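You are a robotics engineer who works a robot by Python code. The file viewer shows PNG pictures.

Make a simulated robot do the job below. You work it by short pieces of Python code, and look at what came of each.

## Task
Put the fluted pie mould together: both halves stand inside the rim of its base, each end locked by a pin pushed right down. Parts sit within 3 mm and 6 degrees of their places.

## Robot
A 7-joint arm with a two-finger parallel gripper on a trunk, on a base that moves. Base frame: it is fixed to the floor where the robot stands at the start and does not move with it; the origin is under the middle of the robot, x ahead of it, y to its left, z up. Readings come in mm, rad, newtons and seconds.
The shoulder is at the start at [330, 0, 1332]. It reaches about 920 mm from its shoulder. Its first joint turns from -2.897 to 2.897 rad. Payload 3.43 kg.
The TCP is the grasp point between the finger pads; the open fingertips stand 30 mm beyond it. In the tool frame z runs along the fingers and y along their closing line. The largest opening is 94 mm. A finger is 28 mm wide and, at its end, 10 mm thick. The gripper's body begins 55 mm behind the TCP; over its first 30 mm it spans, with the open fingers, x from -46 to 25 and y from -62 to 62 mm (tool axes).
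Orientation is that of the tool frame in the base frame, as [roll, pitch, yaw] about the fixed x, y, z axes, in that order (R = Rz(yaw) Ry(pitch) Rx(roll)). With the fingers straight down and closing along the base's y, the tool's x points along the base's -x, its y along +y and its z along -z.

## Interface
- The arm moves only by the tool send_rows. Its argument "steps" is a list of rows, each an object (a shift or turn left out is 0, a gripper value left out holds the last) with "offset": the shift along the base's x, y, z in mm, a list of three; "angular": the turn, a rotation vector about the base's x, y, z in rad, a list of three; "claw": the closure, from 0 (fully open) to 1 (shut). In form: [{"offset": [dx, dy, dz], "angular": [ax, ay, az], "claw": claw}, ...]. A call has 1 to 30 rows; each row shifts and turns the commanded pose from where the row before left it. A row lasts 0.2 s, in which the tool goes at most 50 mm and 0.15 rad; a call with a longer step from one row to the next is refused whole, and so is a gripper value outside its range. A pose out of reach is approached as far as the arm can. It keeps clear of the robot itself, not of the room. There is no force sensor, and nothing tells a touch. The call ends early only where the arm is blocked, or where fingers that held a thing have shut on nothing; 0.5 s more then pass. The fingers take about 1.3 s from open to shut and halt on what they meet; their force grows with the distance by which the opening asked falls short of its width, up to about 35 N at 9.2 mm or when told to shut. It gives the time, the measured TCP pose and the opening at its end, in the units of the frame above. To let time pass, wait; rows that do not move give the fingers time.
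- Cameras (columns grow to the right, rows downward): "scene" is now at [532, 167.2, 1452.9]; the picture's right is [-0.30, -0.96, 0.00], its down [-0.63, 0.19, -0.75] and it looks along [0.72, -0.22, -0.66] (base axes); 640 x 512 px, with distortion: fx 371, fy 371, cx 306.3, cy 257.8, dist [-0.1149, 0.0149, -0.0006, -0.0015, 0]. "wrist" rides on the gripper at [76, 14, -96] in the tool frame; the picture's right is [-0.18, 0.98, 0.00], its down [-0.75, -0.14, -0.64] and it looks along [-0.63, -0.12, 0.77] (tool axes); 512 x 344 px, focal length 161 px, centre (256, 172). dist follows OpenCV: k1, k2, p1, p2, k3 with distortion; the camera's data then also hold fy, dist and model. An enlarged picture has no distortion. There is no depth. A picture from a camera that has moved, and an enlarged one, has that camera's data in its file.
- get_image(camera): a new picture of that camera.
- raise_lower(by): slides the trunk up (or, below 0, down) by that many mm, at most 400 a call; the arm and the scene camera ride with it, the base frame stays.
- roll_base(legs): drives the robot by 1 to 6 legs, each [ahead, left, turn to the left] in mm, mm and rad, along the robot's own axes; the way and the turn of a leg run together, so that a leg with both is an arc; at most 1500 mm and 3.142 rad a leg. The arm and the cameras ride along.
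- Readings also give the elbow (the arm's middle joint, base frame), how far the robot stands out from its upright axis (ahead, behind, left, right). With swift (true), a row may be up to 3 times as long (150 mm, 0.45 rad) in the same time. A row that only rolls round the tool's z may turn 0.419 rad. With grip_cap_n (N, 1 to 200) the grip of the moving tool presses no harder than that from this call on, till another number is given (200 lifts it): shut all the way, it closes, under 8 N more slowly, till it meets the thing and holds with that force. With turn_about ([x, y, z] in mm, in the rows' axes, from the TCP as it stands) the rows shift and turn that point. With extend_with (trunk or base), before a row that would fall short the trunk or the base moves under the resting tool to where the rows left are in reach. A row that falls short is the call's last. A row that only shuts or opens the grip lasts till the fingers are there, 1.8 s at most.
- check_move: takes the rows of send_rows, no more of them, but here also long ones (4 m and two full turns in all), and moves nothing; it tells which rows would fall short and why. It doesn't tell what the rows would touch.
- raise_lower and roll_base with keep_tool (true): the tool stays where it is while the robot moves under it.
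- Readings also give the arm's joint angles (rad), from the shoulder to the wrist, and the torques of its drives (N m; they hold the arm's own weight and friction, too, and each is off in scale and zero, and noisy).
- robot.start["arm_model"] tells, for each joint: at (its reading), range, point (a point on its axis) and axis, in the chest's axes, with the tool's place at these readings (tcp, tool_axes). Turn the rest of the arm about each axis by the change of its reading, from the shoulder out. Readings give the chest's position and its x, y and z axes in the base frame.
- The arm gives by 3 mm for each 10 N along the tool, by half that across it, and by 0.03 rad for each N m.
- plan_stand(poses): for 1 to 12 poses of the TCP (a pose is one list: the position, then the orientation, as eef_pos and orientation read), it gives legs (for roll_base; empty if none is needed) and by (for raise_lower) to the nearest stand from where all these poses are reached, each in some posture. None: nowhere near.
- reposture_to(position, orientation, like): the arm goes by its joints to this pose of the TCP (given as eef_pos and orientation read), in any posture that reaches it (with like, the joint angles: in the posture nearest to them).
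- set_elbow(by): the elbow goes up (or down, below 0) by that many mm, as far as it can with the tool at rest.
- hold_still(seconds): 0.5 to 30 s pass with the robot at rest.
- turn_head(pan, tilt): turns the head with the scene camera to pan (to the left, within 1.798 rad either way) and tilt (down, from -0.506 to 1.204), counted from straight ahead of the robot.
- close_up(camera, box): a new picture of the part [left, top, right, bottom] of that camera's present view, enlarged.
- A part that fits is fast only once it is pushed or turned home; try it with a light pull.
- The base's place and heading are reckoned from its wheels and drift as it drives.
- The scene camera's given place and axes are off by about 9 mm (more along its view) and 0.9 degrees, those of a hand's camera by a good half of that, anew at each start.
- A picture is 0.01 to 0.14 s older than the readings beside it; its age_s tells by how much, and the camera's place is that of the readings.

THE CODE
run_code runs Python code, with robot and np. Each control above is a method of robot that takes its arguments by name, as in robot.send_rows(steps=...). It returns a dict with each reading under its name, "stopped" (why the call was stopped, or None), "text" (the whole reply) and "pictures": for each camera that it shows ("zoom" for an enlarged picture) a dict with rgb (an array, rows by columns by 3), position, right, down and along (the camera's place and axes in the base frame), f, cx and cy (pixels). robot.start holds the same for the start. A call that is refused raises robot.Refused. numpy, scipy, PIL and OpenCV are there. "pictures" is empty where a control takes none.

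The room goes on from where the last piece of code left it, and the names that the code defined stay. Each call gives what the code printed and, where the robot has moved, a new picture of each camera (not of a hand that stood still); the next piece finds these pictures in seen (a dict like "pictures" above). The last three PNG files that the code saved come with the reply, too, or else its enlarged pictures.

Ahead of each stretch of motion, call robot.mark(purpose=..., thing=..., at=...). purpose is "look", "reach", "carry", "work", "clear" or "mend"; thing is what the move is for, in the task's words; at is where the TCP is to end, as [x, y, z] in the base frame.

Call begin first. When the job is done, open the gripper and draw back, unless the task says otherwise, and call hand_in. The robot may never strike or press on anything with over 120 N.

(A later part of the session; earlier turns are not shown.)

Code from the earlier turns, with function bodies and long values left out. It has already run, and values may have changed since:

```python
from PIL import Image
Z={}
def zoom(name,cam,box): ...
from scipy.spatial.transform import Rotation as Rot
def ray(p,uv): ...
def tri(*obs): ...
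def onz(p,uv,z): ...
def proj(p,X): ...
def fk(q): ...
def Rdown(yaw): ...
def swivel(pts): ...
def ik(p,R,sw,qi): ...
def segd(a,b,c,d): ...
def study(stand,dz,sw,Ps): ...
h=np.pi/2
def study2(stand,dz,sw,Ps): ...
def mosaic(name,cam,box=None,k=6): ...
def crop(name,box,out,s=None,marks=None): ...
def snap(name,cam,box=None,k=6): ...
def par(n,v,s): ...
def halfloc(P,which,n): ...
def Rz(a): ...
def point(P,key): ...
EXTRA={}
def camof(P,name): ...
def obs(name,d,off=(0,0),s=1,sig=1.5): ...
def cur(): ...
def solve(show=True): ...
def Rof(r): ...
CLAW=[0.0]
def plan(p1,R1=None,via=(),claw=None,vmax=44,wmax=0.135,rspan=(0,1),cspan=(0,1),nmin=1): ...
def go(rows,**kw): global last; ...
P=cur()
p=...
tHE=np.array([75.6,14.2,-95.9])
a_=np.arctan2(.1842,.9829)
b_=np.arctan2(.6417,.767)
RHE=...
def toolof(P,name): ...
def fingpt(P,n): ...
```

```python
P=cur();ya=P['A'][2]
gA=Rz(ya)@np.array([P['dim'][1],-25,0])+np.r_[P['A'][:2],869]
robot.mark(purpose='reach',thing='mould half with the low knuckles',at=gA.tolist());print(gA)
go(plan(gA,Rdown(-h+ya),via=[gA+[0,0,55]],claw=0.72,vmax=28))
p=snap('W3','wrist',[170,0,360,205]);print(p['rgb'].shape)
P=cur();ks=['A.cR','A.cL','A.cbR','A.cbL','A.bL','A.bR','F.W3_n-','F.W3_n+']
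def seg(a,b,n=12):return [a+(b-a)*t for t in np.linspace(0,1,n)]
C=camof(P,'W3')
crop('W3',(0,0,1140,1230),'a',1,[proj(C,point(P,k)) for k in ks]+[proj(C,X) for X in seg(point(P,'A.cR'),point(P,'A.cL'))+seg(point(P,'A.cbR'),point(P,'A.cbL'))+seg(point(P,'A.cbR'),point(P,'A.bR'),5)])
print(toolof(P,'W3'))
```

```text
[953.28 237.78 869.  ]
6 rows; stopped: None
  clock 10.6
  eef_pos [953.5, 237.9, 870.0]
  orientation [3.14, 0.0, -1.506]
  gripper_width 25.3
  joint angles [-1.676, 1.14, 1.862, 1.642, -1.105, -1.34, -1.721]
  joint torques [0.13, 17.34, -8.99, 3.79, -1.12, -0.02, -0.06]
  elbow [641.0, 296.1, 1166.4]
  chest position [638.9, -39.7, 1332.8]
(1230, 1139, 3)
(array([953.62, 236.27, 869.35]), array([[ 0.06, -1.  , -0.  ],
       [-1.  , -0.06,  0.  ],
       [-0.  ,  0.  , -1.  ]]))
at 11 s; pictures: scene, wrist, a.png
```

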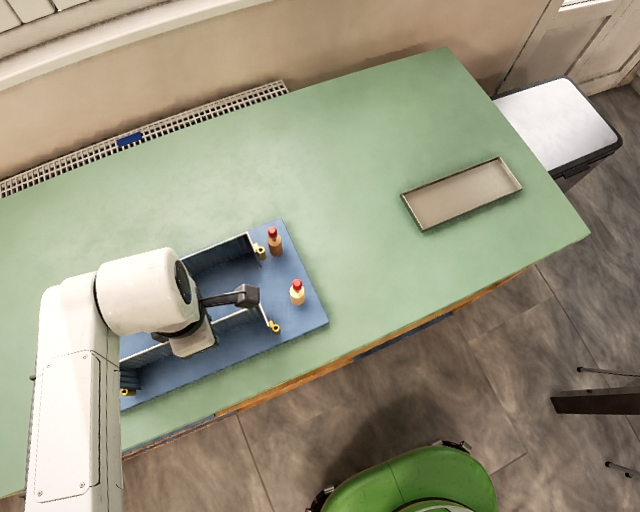

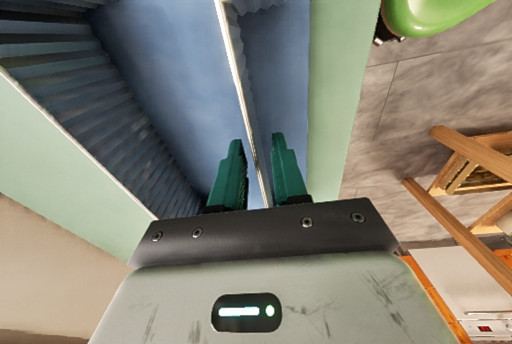

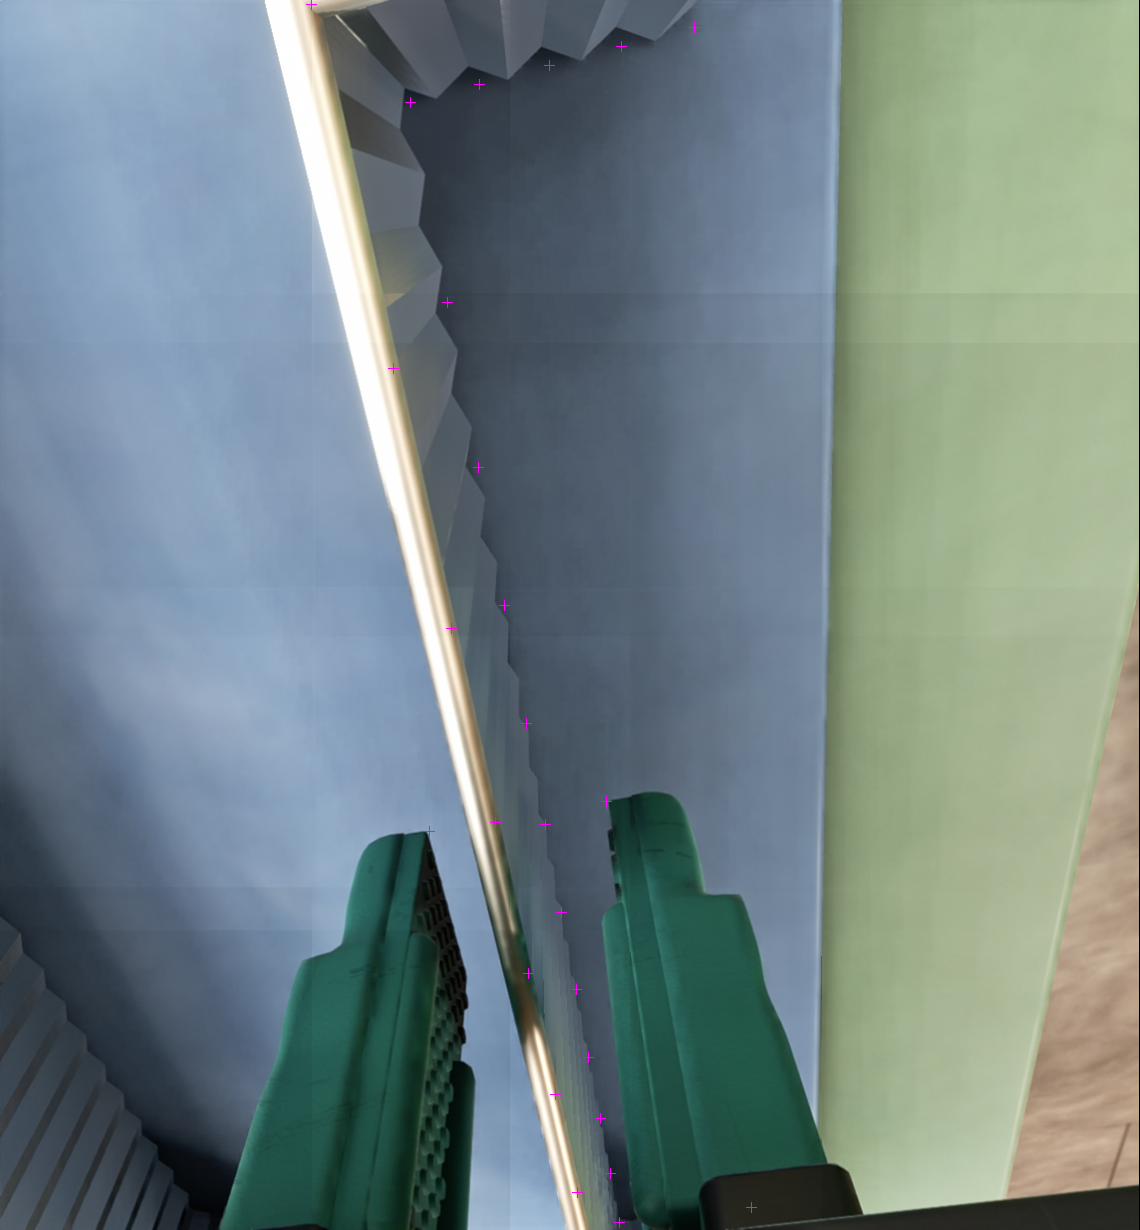

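```python
def camtool(name):
    P=cur();he=P['heW'];R=RHE@Rot.from_rotvec(he[3:]).as_matrix();p=Z[name]
    return {'position':tHE+RHE@he[:3],'right':R[:,0],'down':R[:,1],'along':R[:,2],'f':p['f'],'cx':p['cx'],'cy':p['cy']}
Ct=camtool('W3')
for uv in [(300,40),(381,368),(486,822),(569,1192)]:print('bead',onz(Ct,uv,2.5))
for uv in [(400,129),(425,175),(419,224),(442,266),(436,313),(458,350),(452,393),(471,428),(466,466),(485,496),(481,535),(497,561)]:print('zig',onz(Ct,uv,81.5))
for uv in [(436,98),(468,66),(509,79),(542,47),(582,60),(616,28),(655,41)]:print('leg',onz(Ct,uv,81.5))
print(Rot.from_matrix(toolof(cur(),'W3')[1]).as_euler('xyz').tolist(),Rot.from_matrix(toolof(cur(),'W2')[1]).as_euler('xyz').tolist(),toolof(cur(),'W2')[0])
crop('W3',(240,0,740,600),'a',2);crop('W2',(280,0,780,800),'b',1.5)
```

```text
bead [90.79 -1.43  2.5 ]
bead [70.92 -0.98  2.5 ]
bead [27.7  -0.79  2.5 ]
bead [-36.85  -0.9    2.5 ]
zig [90.21 -2.16 81.5 ]
zig [85.09  0.03 81.5 ]
zig [80.21 -2.05 81.5 ]
zig [75.09  0.07 81.5 ]
zig [69.95 -2.05 81.5 ]
zig [64.98  0.16 81.5 ]
zig [59.83 -1.95 81.5 ]
zig [54.77 -0.04 81.5 ]
zig [49.78 -1.94 81.5 ]
zig [45.01  0.2  81.5 ]
zig [39.42 -1.63 81.5 ]
zig [34.97  0.22 81.5 ]
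leg [92.25  3.31 81.5 ]
leg [94.42  8.12 81.5 ]
leg [92.26 13.16 81.5 ]
leg [94.38 17.91 81.5 ]
leg [92.26 22.82 81.5 ]
leg [94.35 27.51 81.5 ]
leg [92.27 32.31 81.5 ]
[3.139892000843477, 0.002321368796495804, -1.5063313039354282] [3.1383049190958205, -0.0007677564770971479, -1.5079526004784372] [957.97 246.85 964.83]
at 11 s; pictures: a.png, b.png
```

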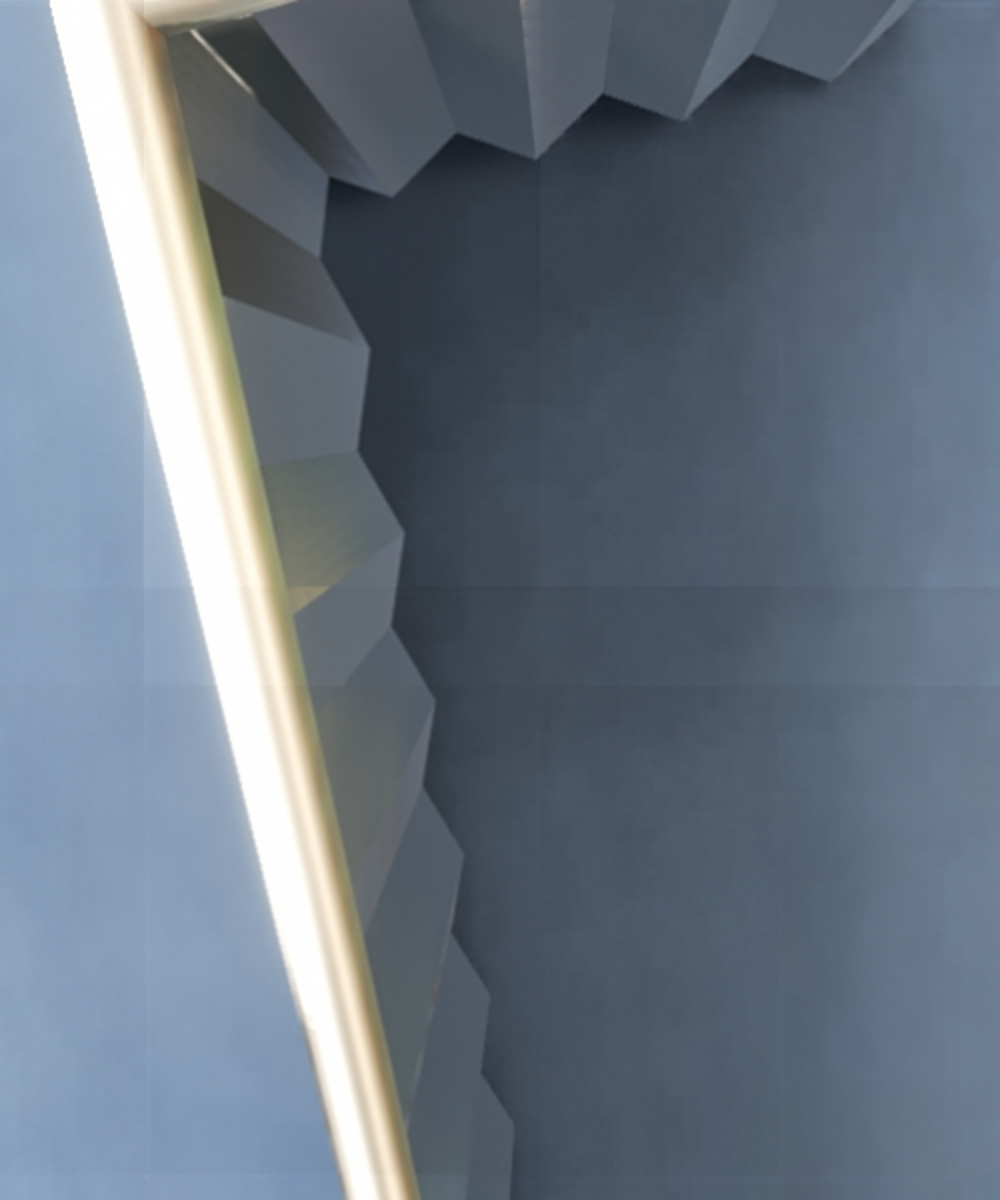

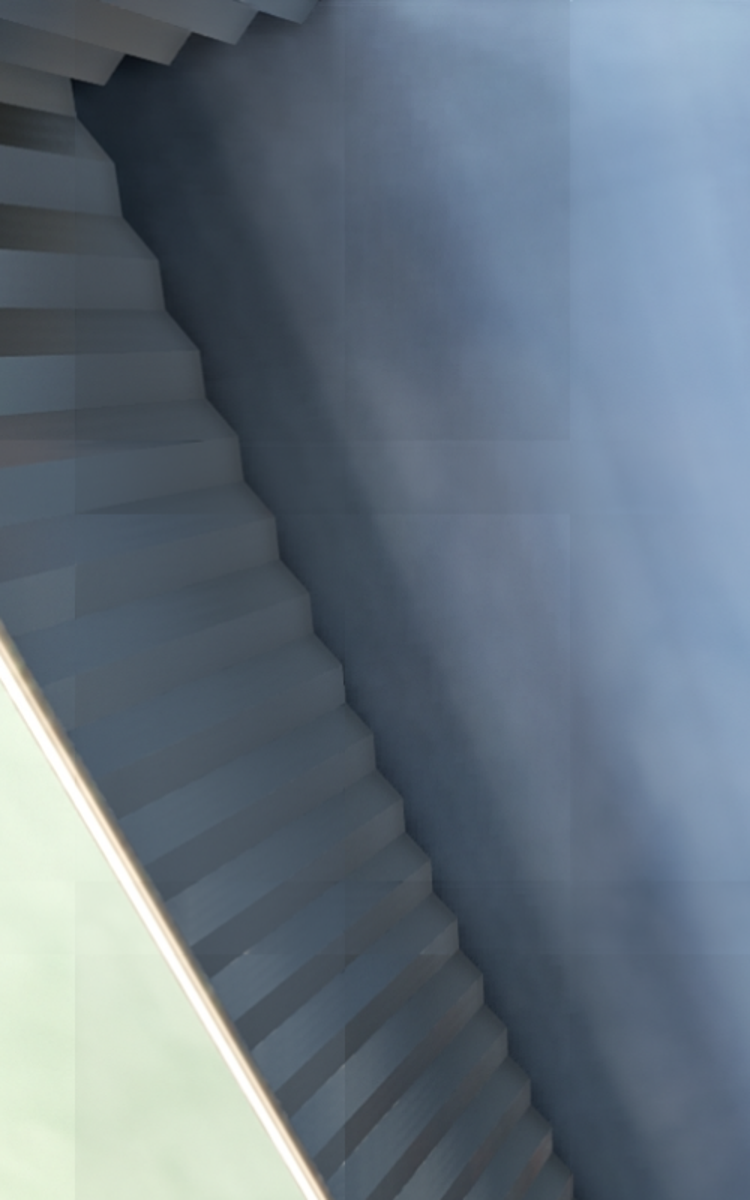

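```python
go([{'offset':[1.0,0.07,0],'claw':0.85},{'claw':1.0}])
p=snap('W4','wrist',[170,0,360,205])
crop('W4',(0,0,1140,1230),'a',1);crop('W4',(240,0,740,600),'b',2)
```

```text
2 rows; stopped: None
  clock 11.4
  eef_pos [954.2, 237.9, 870.7]
  orientation [3.14, 0.0, -1.506]
  gripper_width 7.1
  joint angles [-1.674, 1.14, 1.859, 1.641, -1.107, -1.342, -1.721]
  joint torques [0.41, 16.86, -8.87, 2.45, -0.87, -0.05, -0.03]
  elbow [643.5, 296.8, 1168.2]
  chest position [640.1, -39.2, 1332.0]
at 11 s; pictures: scene, wrist, a.png, b.png
```

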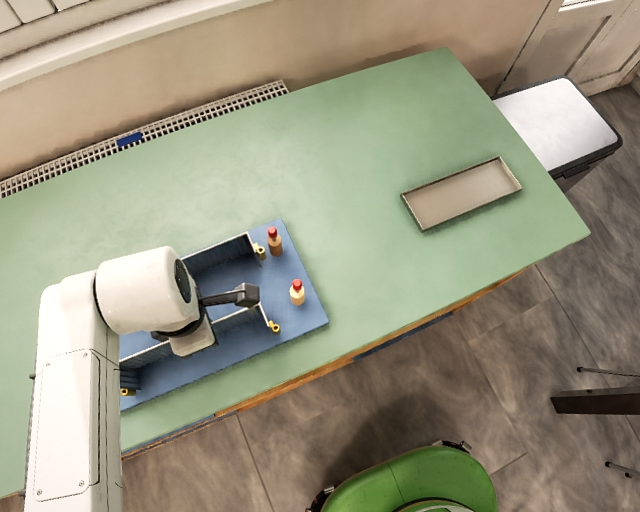

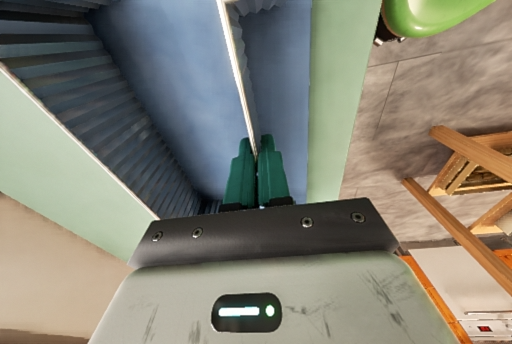

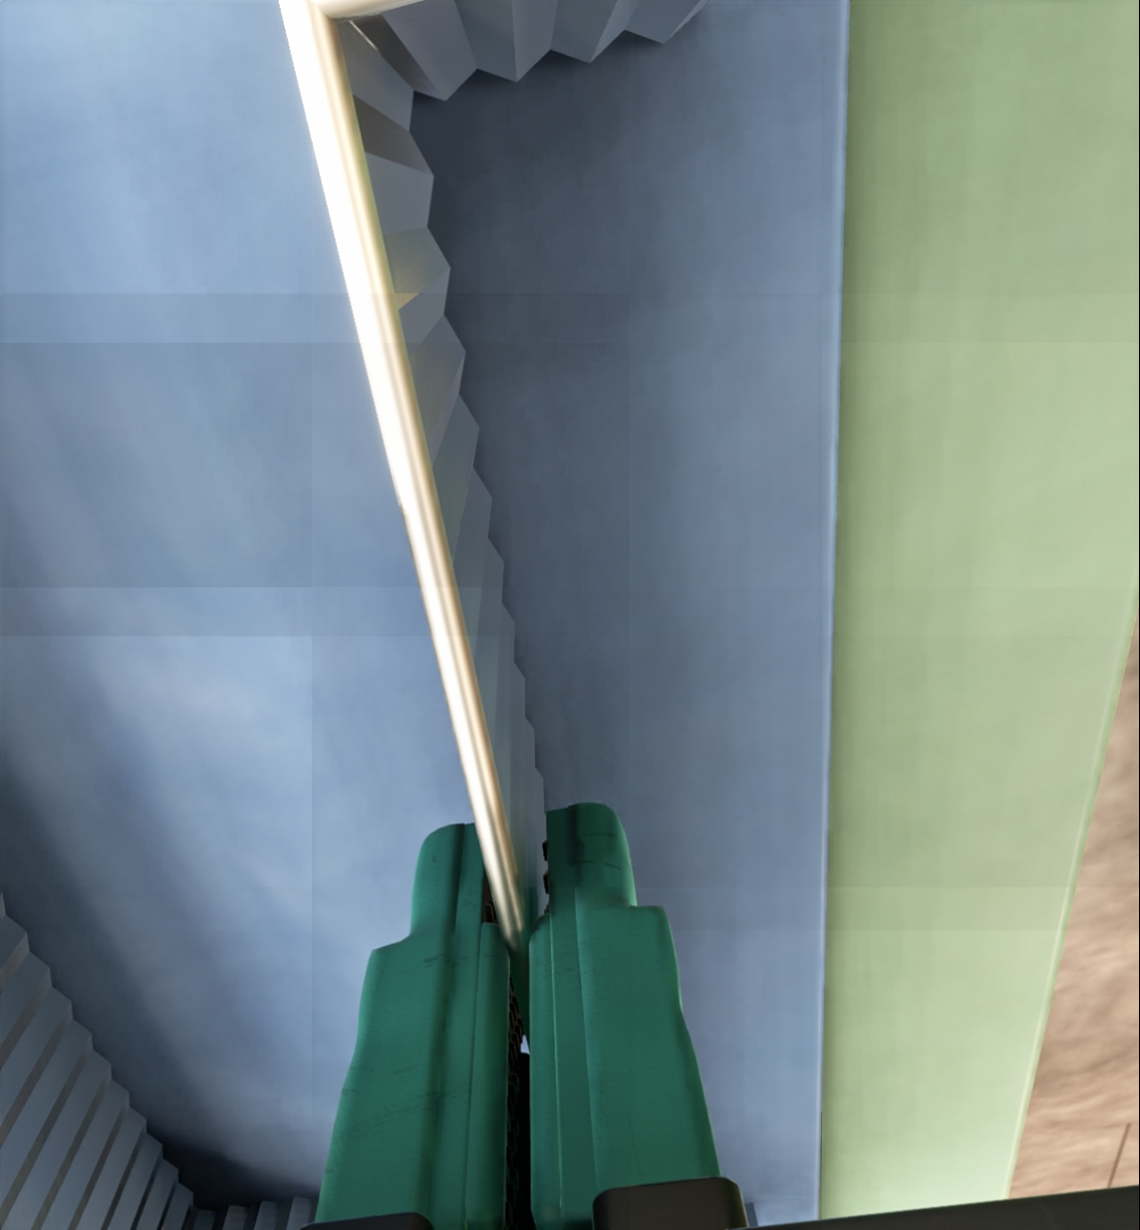

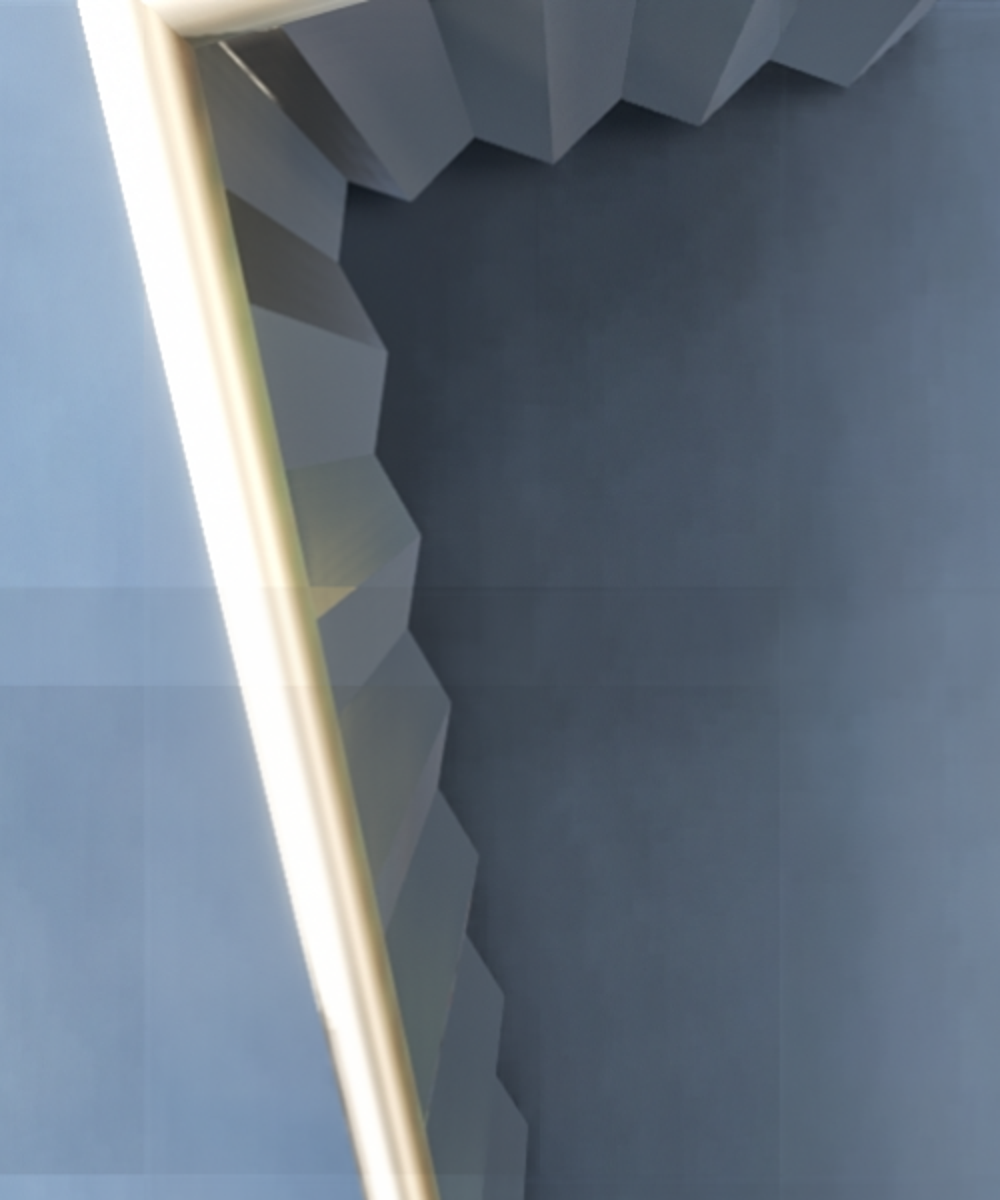

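```python
p=zoom('pads','wrist',[222,128,292,175]);Ct=camtool('pads')
Image.fromarray(p['rgb']).resize((1280,860),Image.BICUBIC).save('pads.png')
def onplane(p,uv,ax,val):
    o,d=ray(p,uv);return o+d*(val-o[ax])/d[ax]
Ct=camtool('W3');print('rail',onplane(Ct,(603,918),0,13.8),onplane(Ct,(621,902),0,13.8),onplane(Ct,(609,801),0,13.8),onplane(Ct,(432,940),0,13.8),onplane(Ct,(412,934),0,13.8))
Ct=camtool('W4');print(onplane(Ct,(547,812),0,13.8),onplane(Ct,(530,940),0,13.8),onplane(Ct,(505,935),0,13.8))
print(robot.check_move(steps=[{'offset':[0,0,10]}])['text'])
```

```text
rail [13.8  10.63  0.6 ] [13.8  13.    3.45] [13.8  13.33 29.75] [ 13.8  -10.36   1.39] [ 13.8  -13.06   3.39]
[13.8   4.42 29.52] [13.8   1.8  -1.72] [13.8  -1.24  0.11]
every row is in reach
at 11 s; pictures: scene, wrist, pads.png
```

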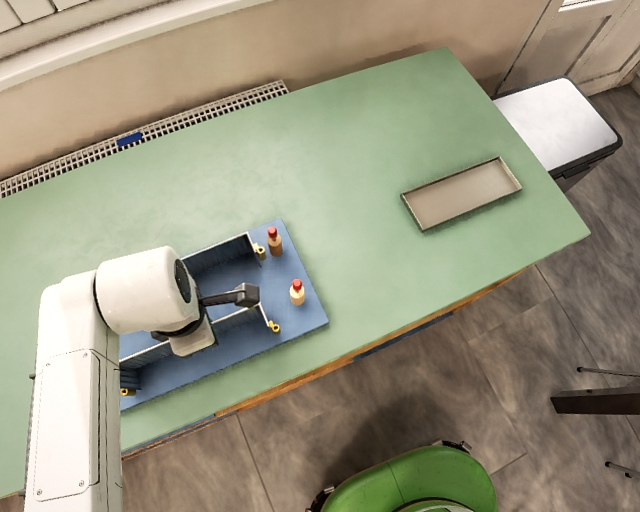

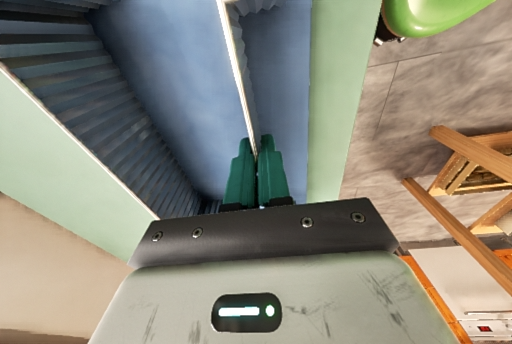

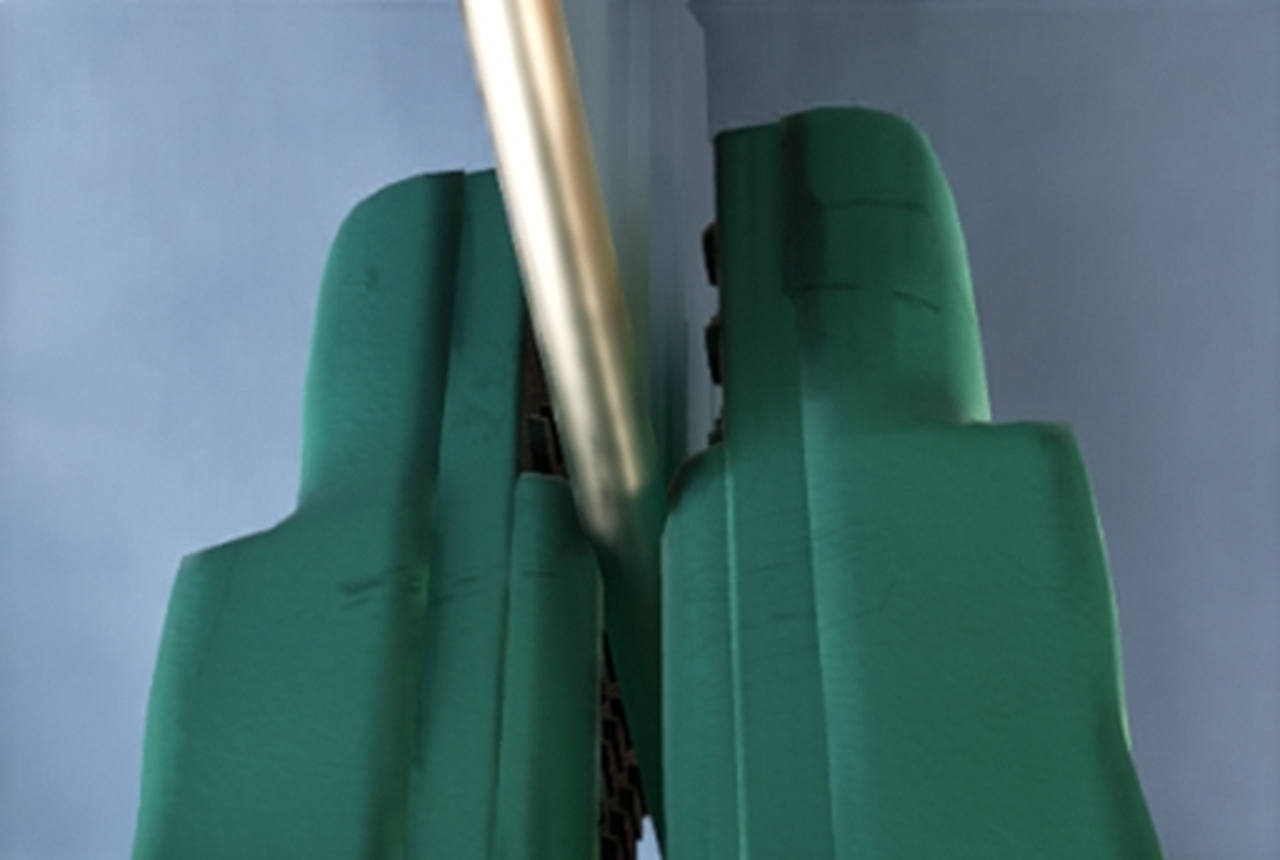

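```python
last=robot.hold_still(seconds=0.5);print(last['text'])
p=zoom('pads','wrist',[222,128,292,175])
Image.fromarray(p['rgb']).resize((1280,860),Image.BICUBIC).save('pads.png')
```

```text
clock: 11.9
eef_pos: [954.2, 237.9, 870.7]
orientation: [3.14, 0.0, -1.506]
gripper_width: 7.1
joint angles: [-1.674, 1.14, 1.859, 1.641, -1.107, -1.342, -1.723]
joint torques: [-0.51, 17.56, -8.39, 3.25, -1.05, 0.13, 0.01]
elbow: [643.5, 296.8, 1168.2]
trunk travel left (down, up): [-527.0, 83.0]
robot x, y, heading: [310.9, -40.4, -0.003]
stands out: [694.0, 450.0, 423.0, 303.0]
chest position: [640.1, -39.2, 1332.0]
chest axes: [[1.0, -0.0009, -0.0001], [0.0009, 1.0, -0.0001], [0.0001, 0.0001, 1.0]]
head pan, tilt: [-0.349, 1.199]
at 12 s; pictures: scene, wrist, pads.png
```

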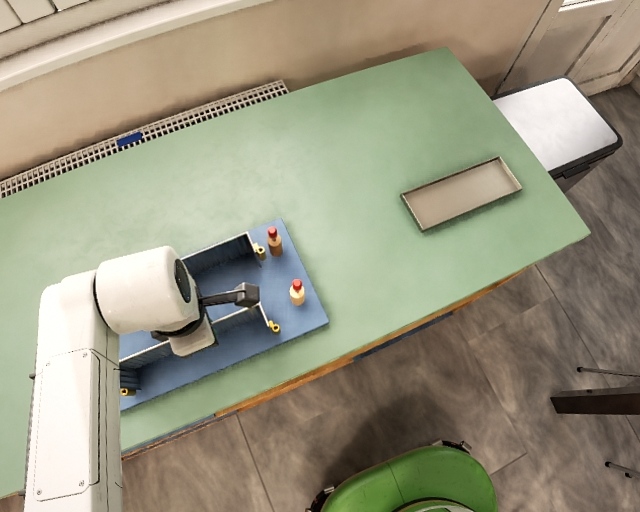

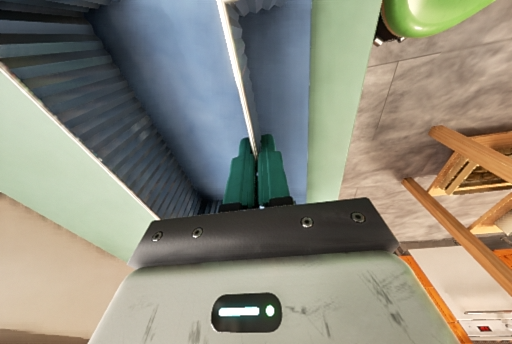

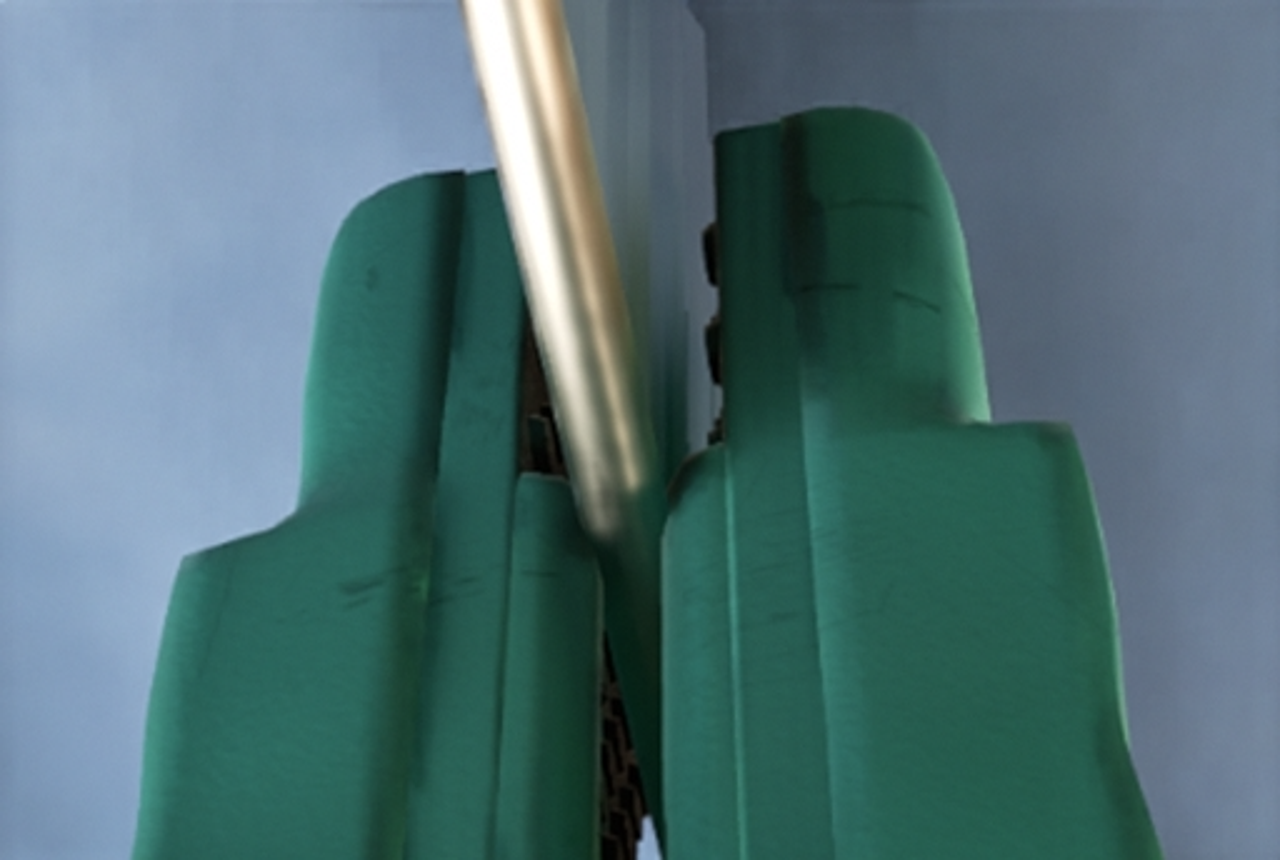

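```python
robot.mark(purpose='mend',thing='mould half with the low knuckles',at=[954.3,237.9,849.5])
go([{'claw':0.83},{'offset':[0.1,0,-10.5]},{'offset':[0.1,0,-10.5]},{'offset':[0,0,0]},{'claw':1.0}])
p=snap('W5','wrist',[170,0,360,205])
crop('W5',(0,0,1140,1230),'a',1);crop('W5',(240,0,740,600),'b',2)
```

```text
5 rows; stopped: None
  clock 14.0
  eef_pos [954.3, 238.1, 849.5]
  orientation [3.138, 0.0, -1.506]
  gripper_width 7.3
  joint angles [-1.667, 1.107, 1.874, 1.593, -1.08, -1.314, -1.7]
  joint torques [-0.05, 17.2, -8.77, 3.26, -1.03, 0.1, -0.04]
  elbow [645.9, 288.7, 1154.8]
  chest position [640.1, -39.2, 1331.9]
at 14 s; pictures: scene, wrist, a.png, b.png
```

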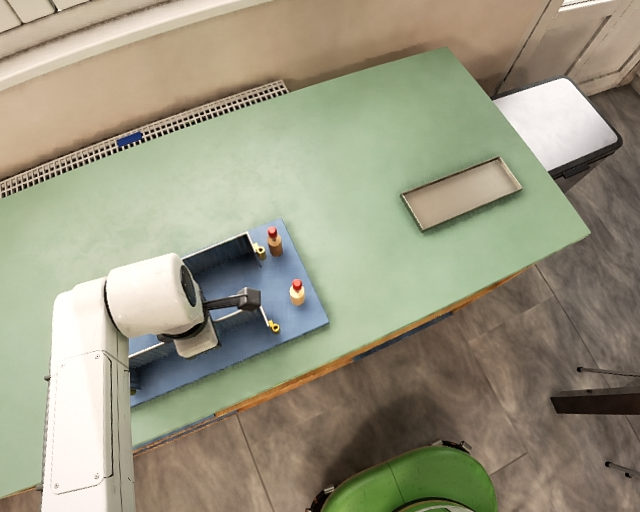

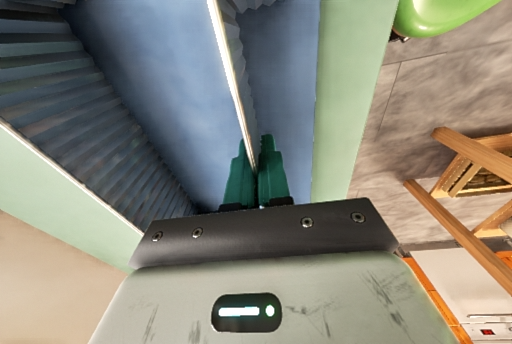

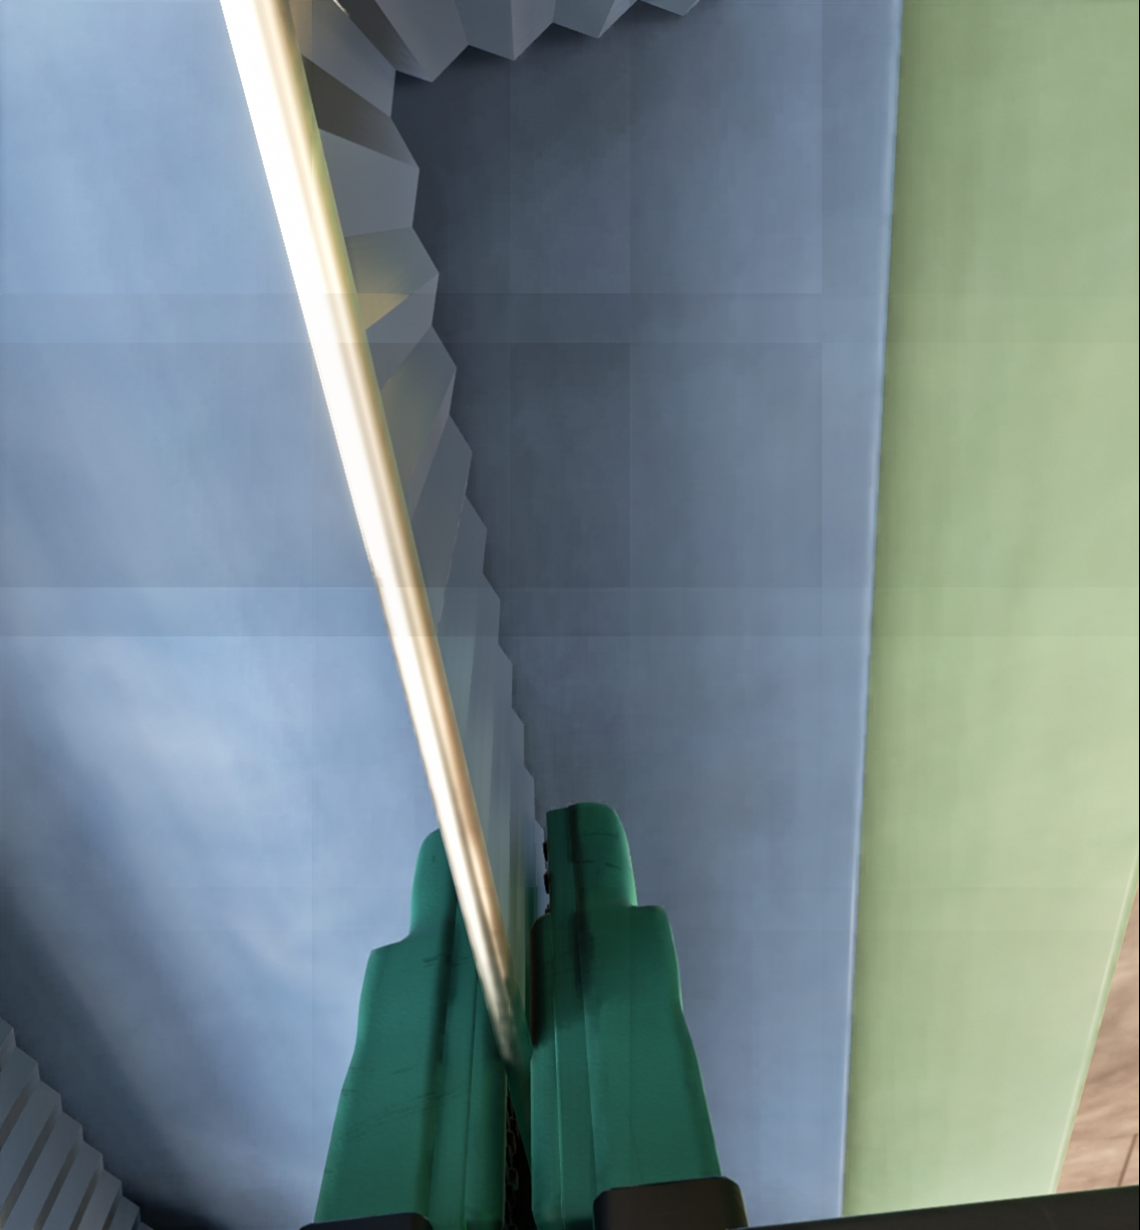

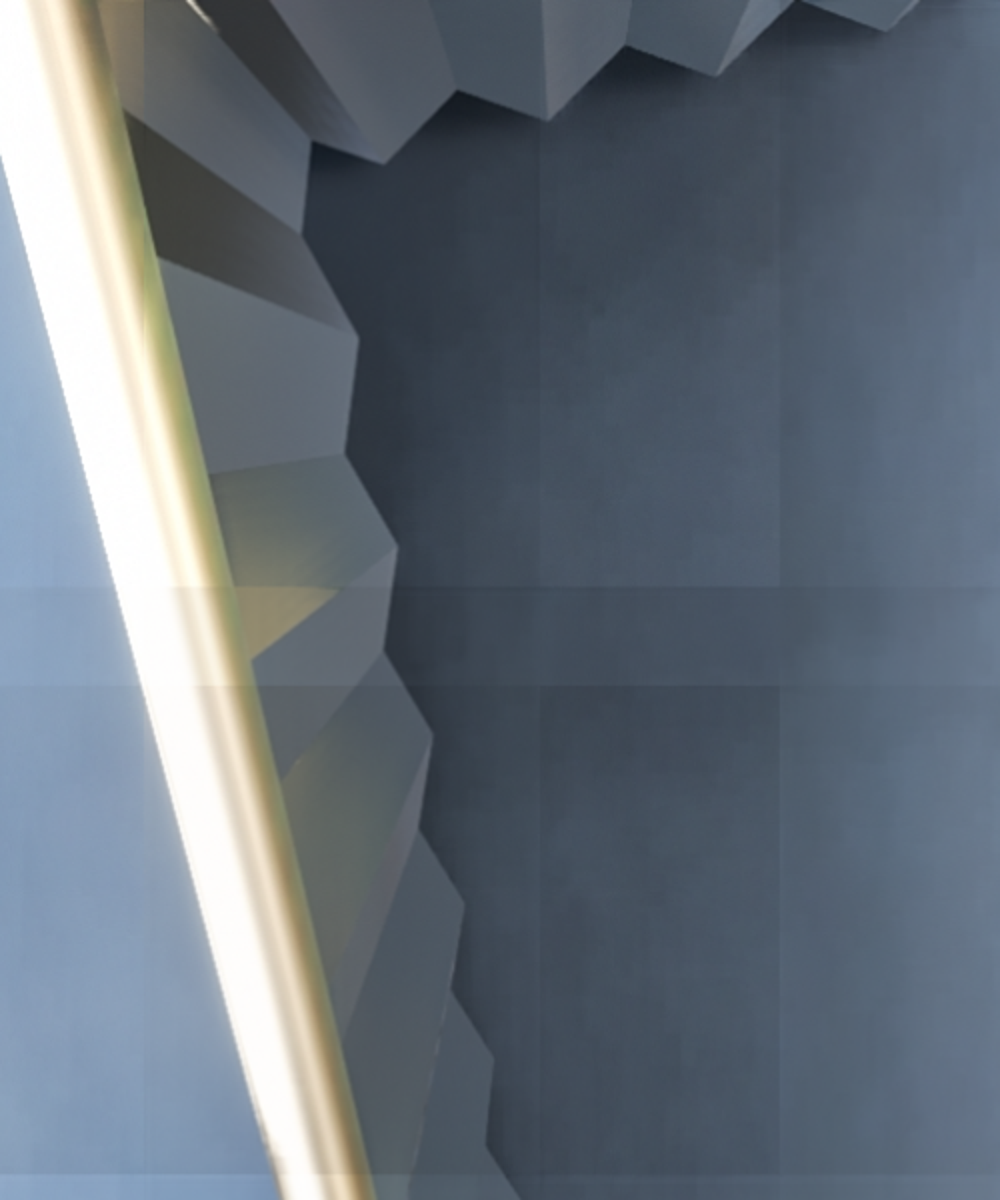

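```python
P=cur();yb=P['base'][2]
hovA=Rz(yb)@np.array([-38.5,25,0])+np.r_[P['base'][:2],872]
robot.mark(purpose='carry',thing='mould half with the low knuckles',at=[float(hovA[0]),float(hovA[1]),841])
p0=np.array(last['eef_pos'])
go(plan(p0+[0,0,115],vmax=36))
p=snap('W6','wrist',[170,0,360,205])
crop('W6',(240,0,740,600),'b',2)
```

```text
6 rows; stopped: None
  clock 15.7
  eef_pos [955.2, 238.1, 963.9]
  orientation [3.141, -0.002, -1.506]
  gripper_width 7.1
  joint angles [-1.688, 1.262, 1.744, 1.787, -1.23, -1.475, -1.778]
  joint torques [0.39, 18.45, -10.43, 2.63, -1.17, 0.03, -0.02]
  elbow [636.5, 313.8, 1211.9]
  chest position [639.4, -39.0, 1331.3]
at 16 s; pictures: scene, wrist, b.png
```

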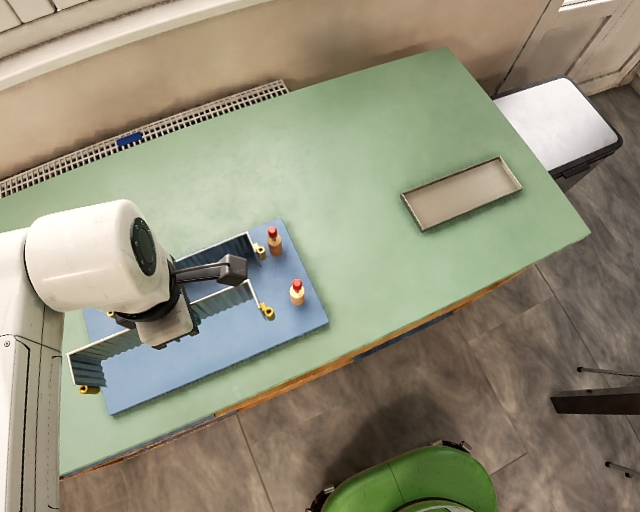

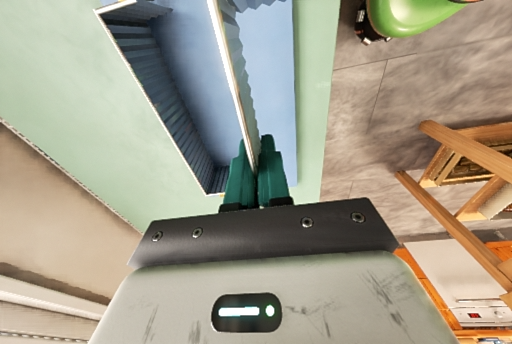

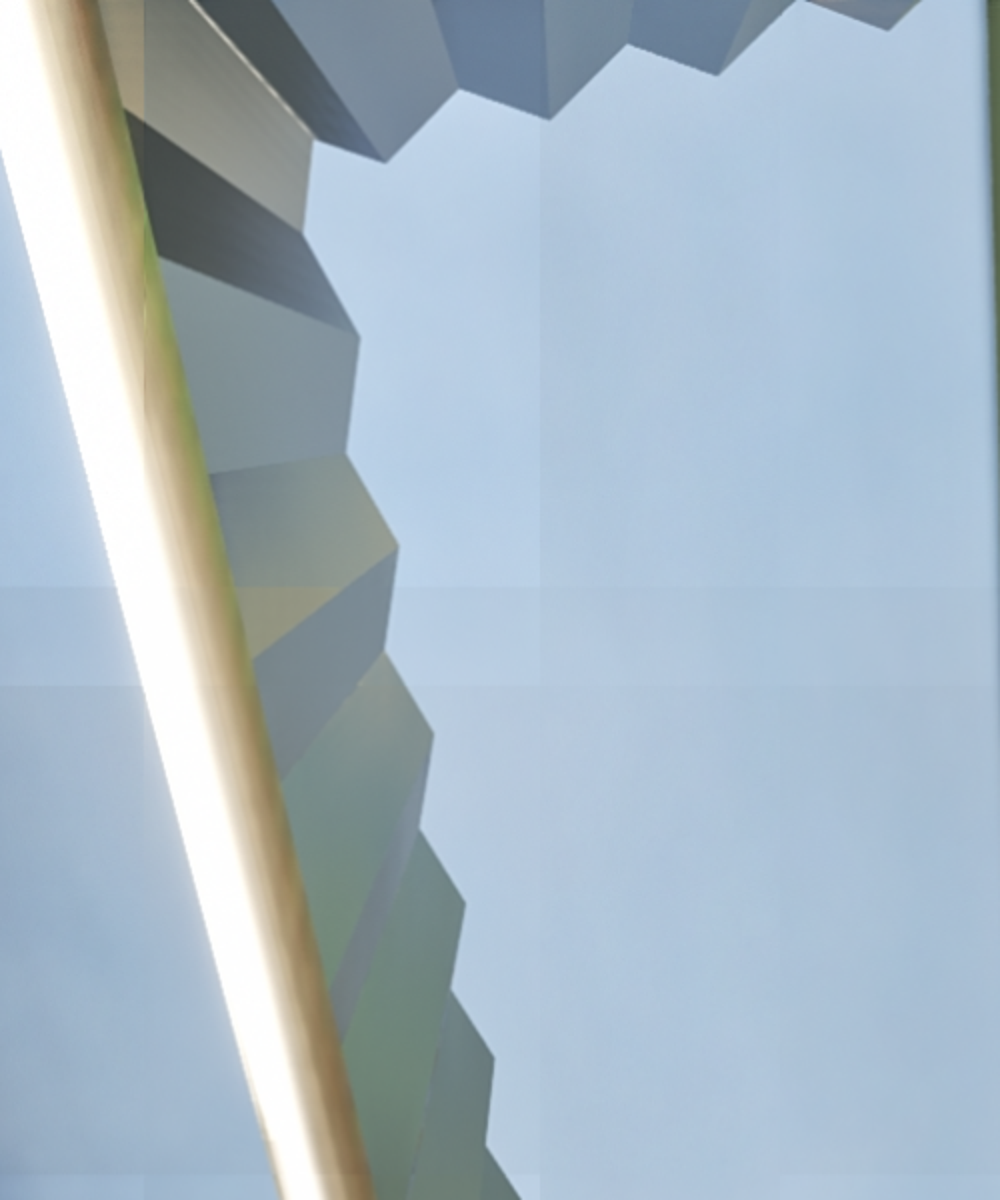

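```python
p=snap('W6','wrist',[90,0,340,205]);p=snap('S6','scene',[60,215,320,410])
def plan(p1,R1=None,via=(),claw=None,vmax=44,wmax=0.135,rspan=(0,1),cspan=(0,1),nmin=1,turn=0):
    p0=np.array(last['eef_pos'],float);R0=Rof(last)
    cp=np.array([p0,*via,p1],float);t=np.linspace(0,1,400)
    from scipy.interpolate import BSpline
    k=min(2,len(cp)-1);kn=np.r_[[0]*k,np.linspace(0,1,len(cp)-k+1),[1]*k]
    C=BSpline(kn,cp,k)(t);s=np.r_[0,np.cumsum(np.linalg.norm(np.diff(C,axis=0),axis=1))];L=s[-1];s=s/L if L>1e-9 else t
    rv=np.zeros(3) if R1 is None else Rot.from_matrix(R1@(Rz(turn)@R0).T).as_rotvec()
    for n in range(nmin,90):
        i=np.arange(n)+.5;w=np.minimum(1,np.minimum(i,n-i)/2.5);u=np.r_[0,np.cumsum(w)]/w.sum()
        Pp=np.array([np.interp(u,s,C[:,j]) for j in range(3)]).T
        a=np.clip((u-rspan[0])/(rspan[1]-rspan[0]),0,1)
        Rs=[Rot.from_rotvec(rv*x)*Rot.from_rotvec([0,0,turn*x]) for x in a];dr=np.array([(Rs[j+1]*Rs[j].inv()).as_rotvec() for j in range(n)])
        if np.linalg.norm(np.diff(Pp,axis=0),axis=1).max()<=vmax and np.linalg.norm(dr,axis=1).max()<=wmax:break
    c=np.clip((u-cspan[0])/(cspan[1]-cspan[0]),0,1);rows=[]
    for j in range(n):
        row={'offset':(Pp[j+1]-Pp[j]).tolist(),'angular':dr[j].tolist()}
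        if claw is not None:row['claw']=float(CLAW[0]+(claw-CLAW[0])*c[j+1])
        rows.append(row)
    return rows
rows=plan(hovA,Rdown(h+yb),via=[[962,190,990],[1015,-240,985]],turn=-np.pi,rspan=(0,0.97),wmax=0.145)
print(len(rows),robot.check_move(steps=rows)['text'])
robot.mark(purpose='carry',thing='mould half with the low knuckles',at=[float(hovA[0]),float(hovA[1]),841])
go(rows);print(hovA)
p=snap('W7','wrist',[170,0,400,205]);crop('W7',(0,0,1380,1230),'a',1)
```

```text
25 every row is in reach
25 rows; stopped: None
  clock 21.5
  eef_pos [1022.2, -289.3, 870.8]
  orientation [-3.14, 0.008, 1.638]
  gripper_width 7.1
  joint angles [-0.278, 1.211, 1.881, 1.499, -1.216, -1.25, 0.168]
  joint torques [-0.1, 20.03, -9.45, 2.71, -1.13, 0.01, -0.06]
  elbow [983.4, 18.2, 1188.3]
  chest position [639.5, -39.3, 1331.4]
[1022.78 -287.3   872.  ]
at 22 s; pictures: scene, wrist, a.png
```

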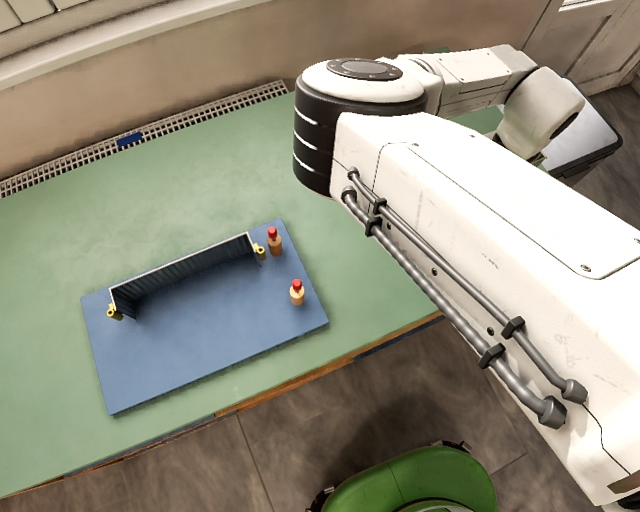

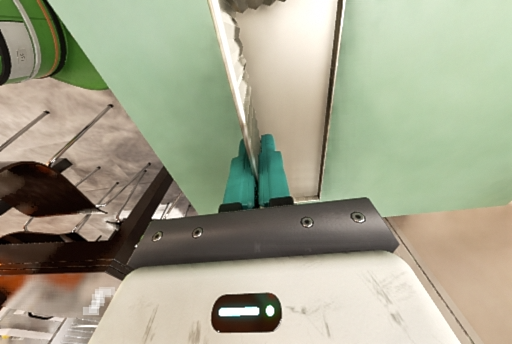

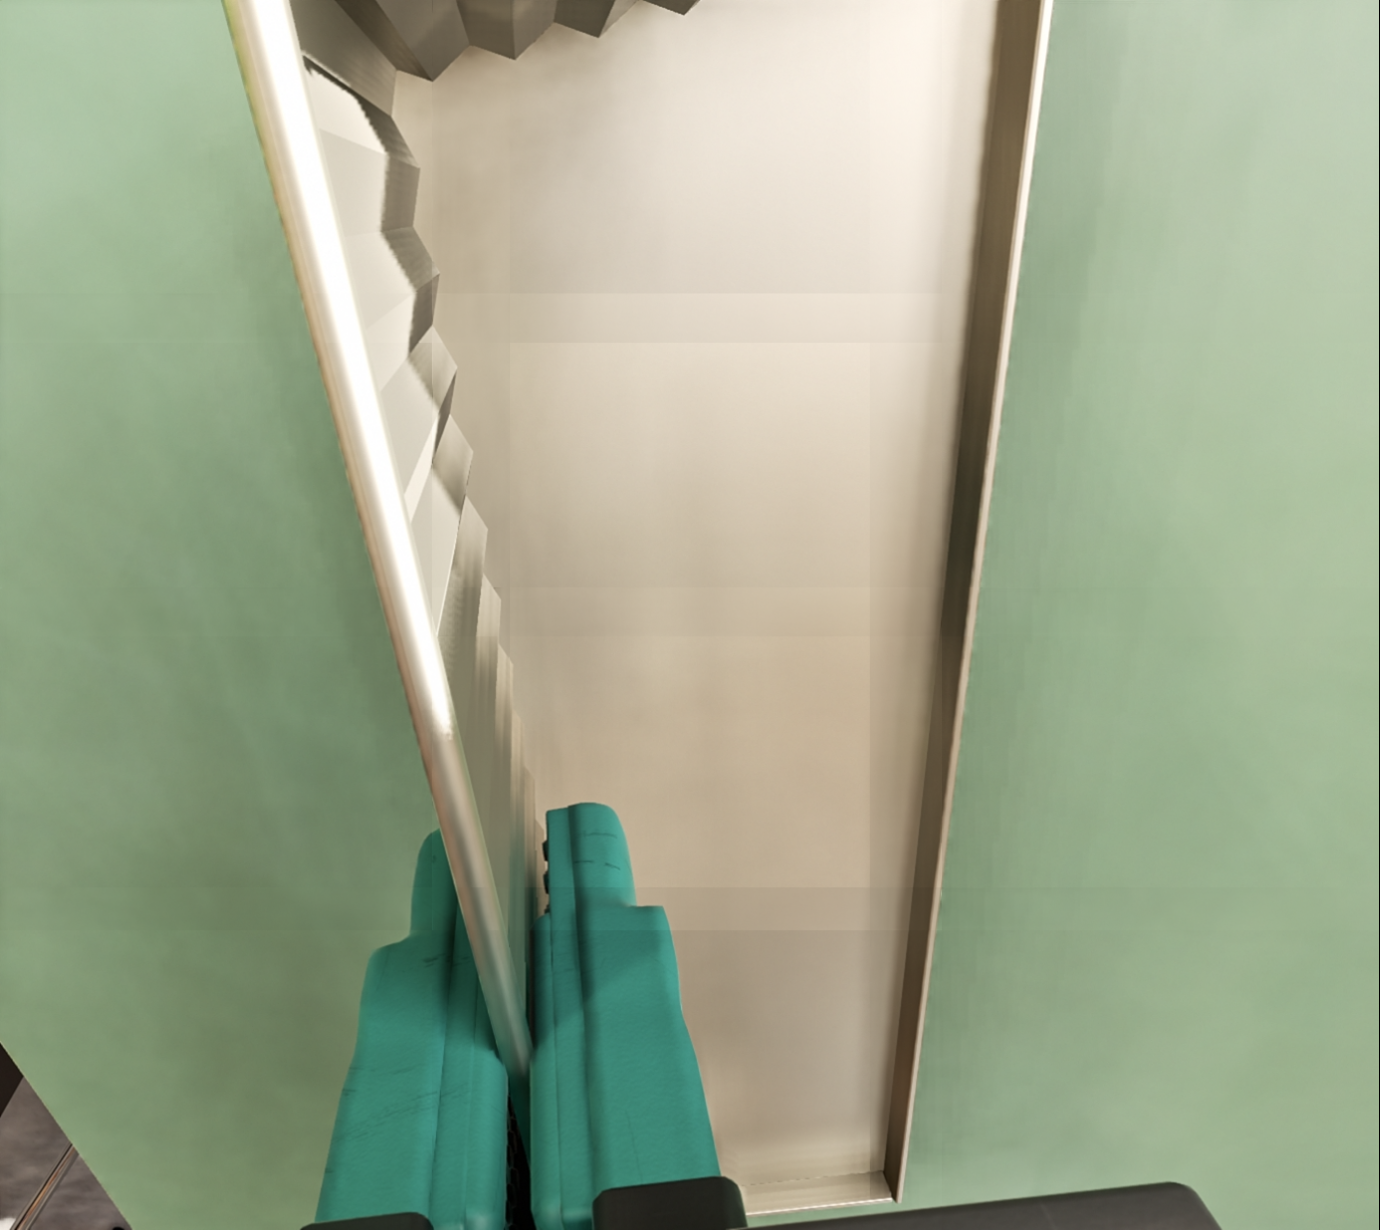

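```python
crop('W7',(730,1080,960,1230),'a',5);crop('W7',(930,0,1090,400),'b',3);crop('W6',(0,0,900,1230),'c',1)
for n in('W3','W4','W5','W6','W7'):
    t,R=toolof({k:v for k,v in cur().items() if k[0]!='n'},n);l=Z[n]['last'];print(n,t-l['eef_pos'],np.round(Rot.from_matrix(R@Rof(l).T).as_rotvec(),4).tolist())
```

```text
W3 [ 0.12 -1.63 -0.65] [0.0023, 0.0003, -0.0003]
W4 [-0.13 -0.39  0.11] [0.0018, 0.0, -0.0007]
W5 [ 0.13 -2.18 -0.47] [0.001, -0.0007, -0.0018]
W6 [ 0.12 -1.38 -0.18] [0.0038, 0.0007, -0.0008]
W7 [2.53 2.63 0.18] [0.0019, -0.0009, -0.0008]
at 22 s; pictures: a.png, b.png, c.png
```

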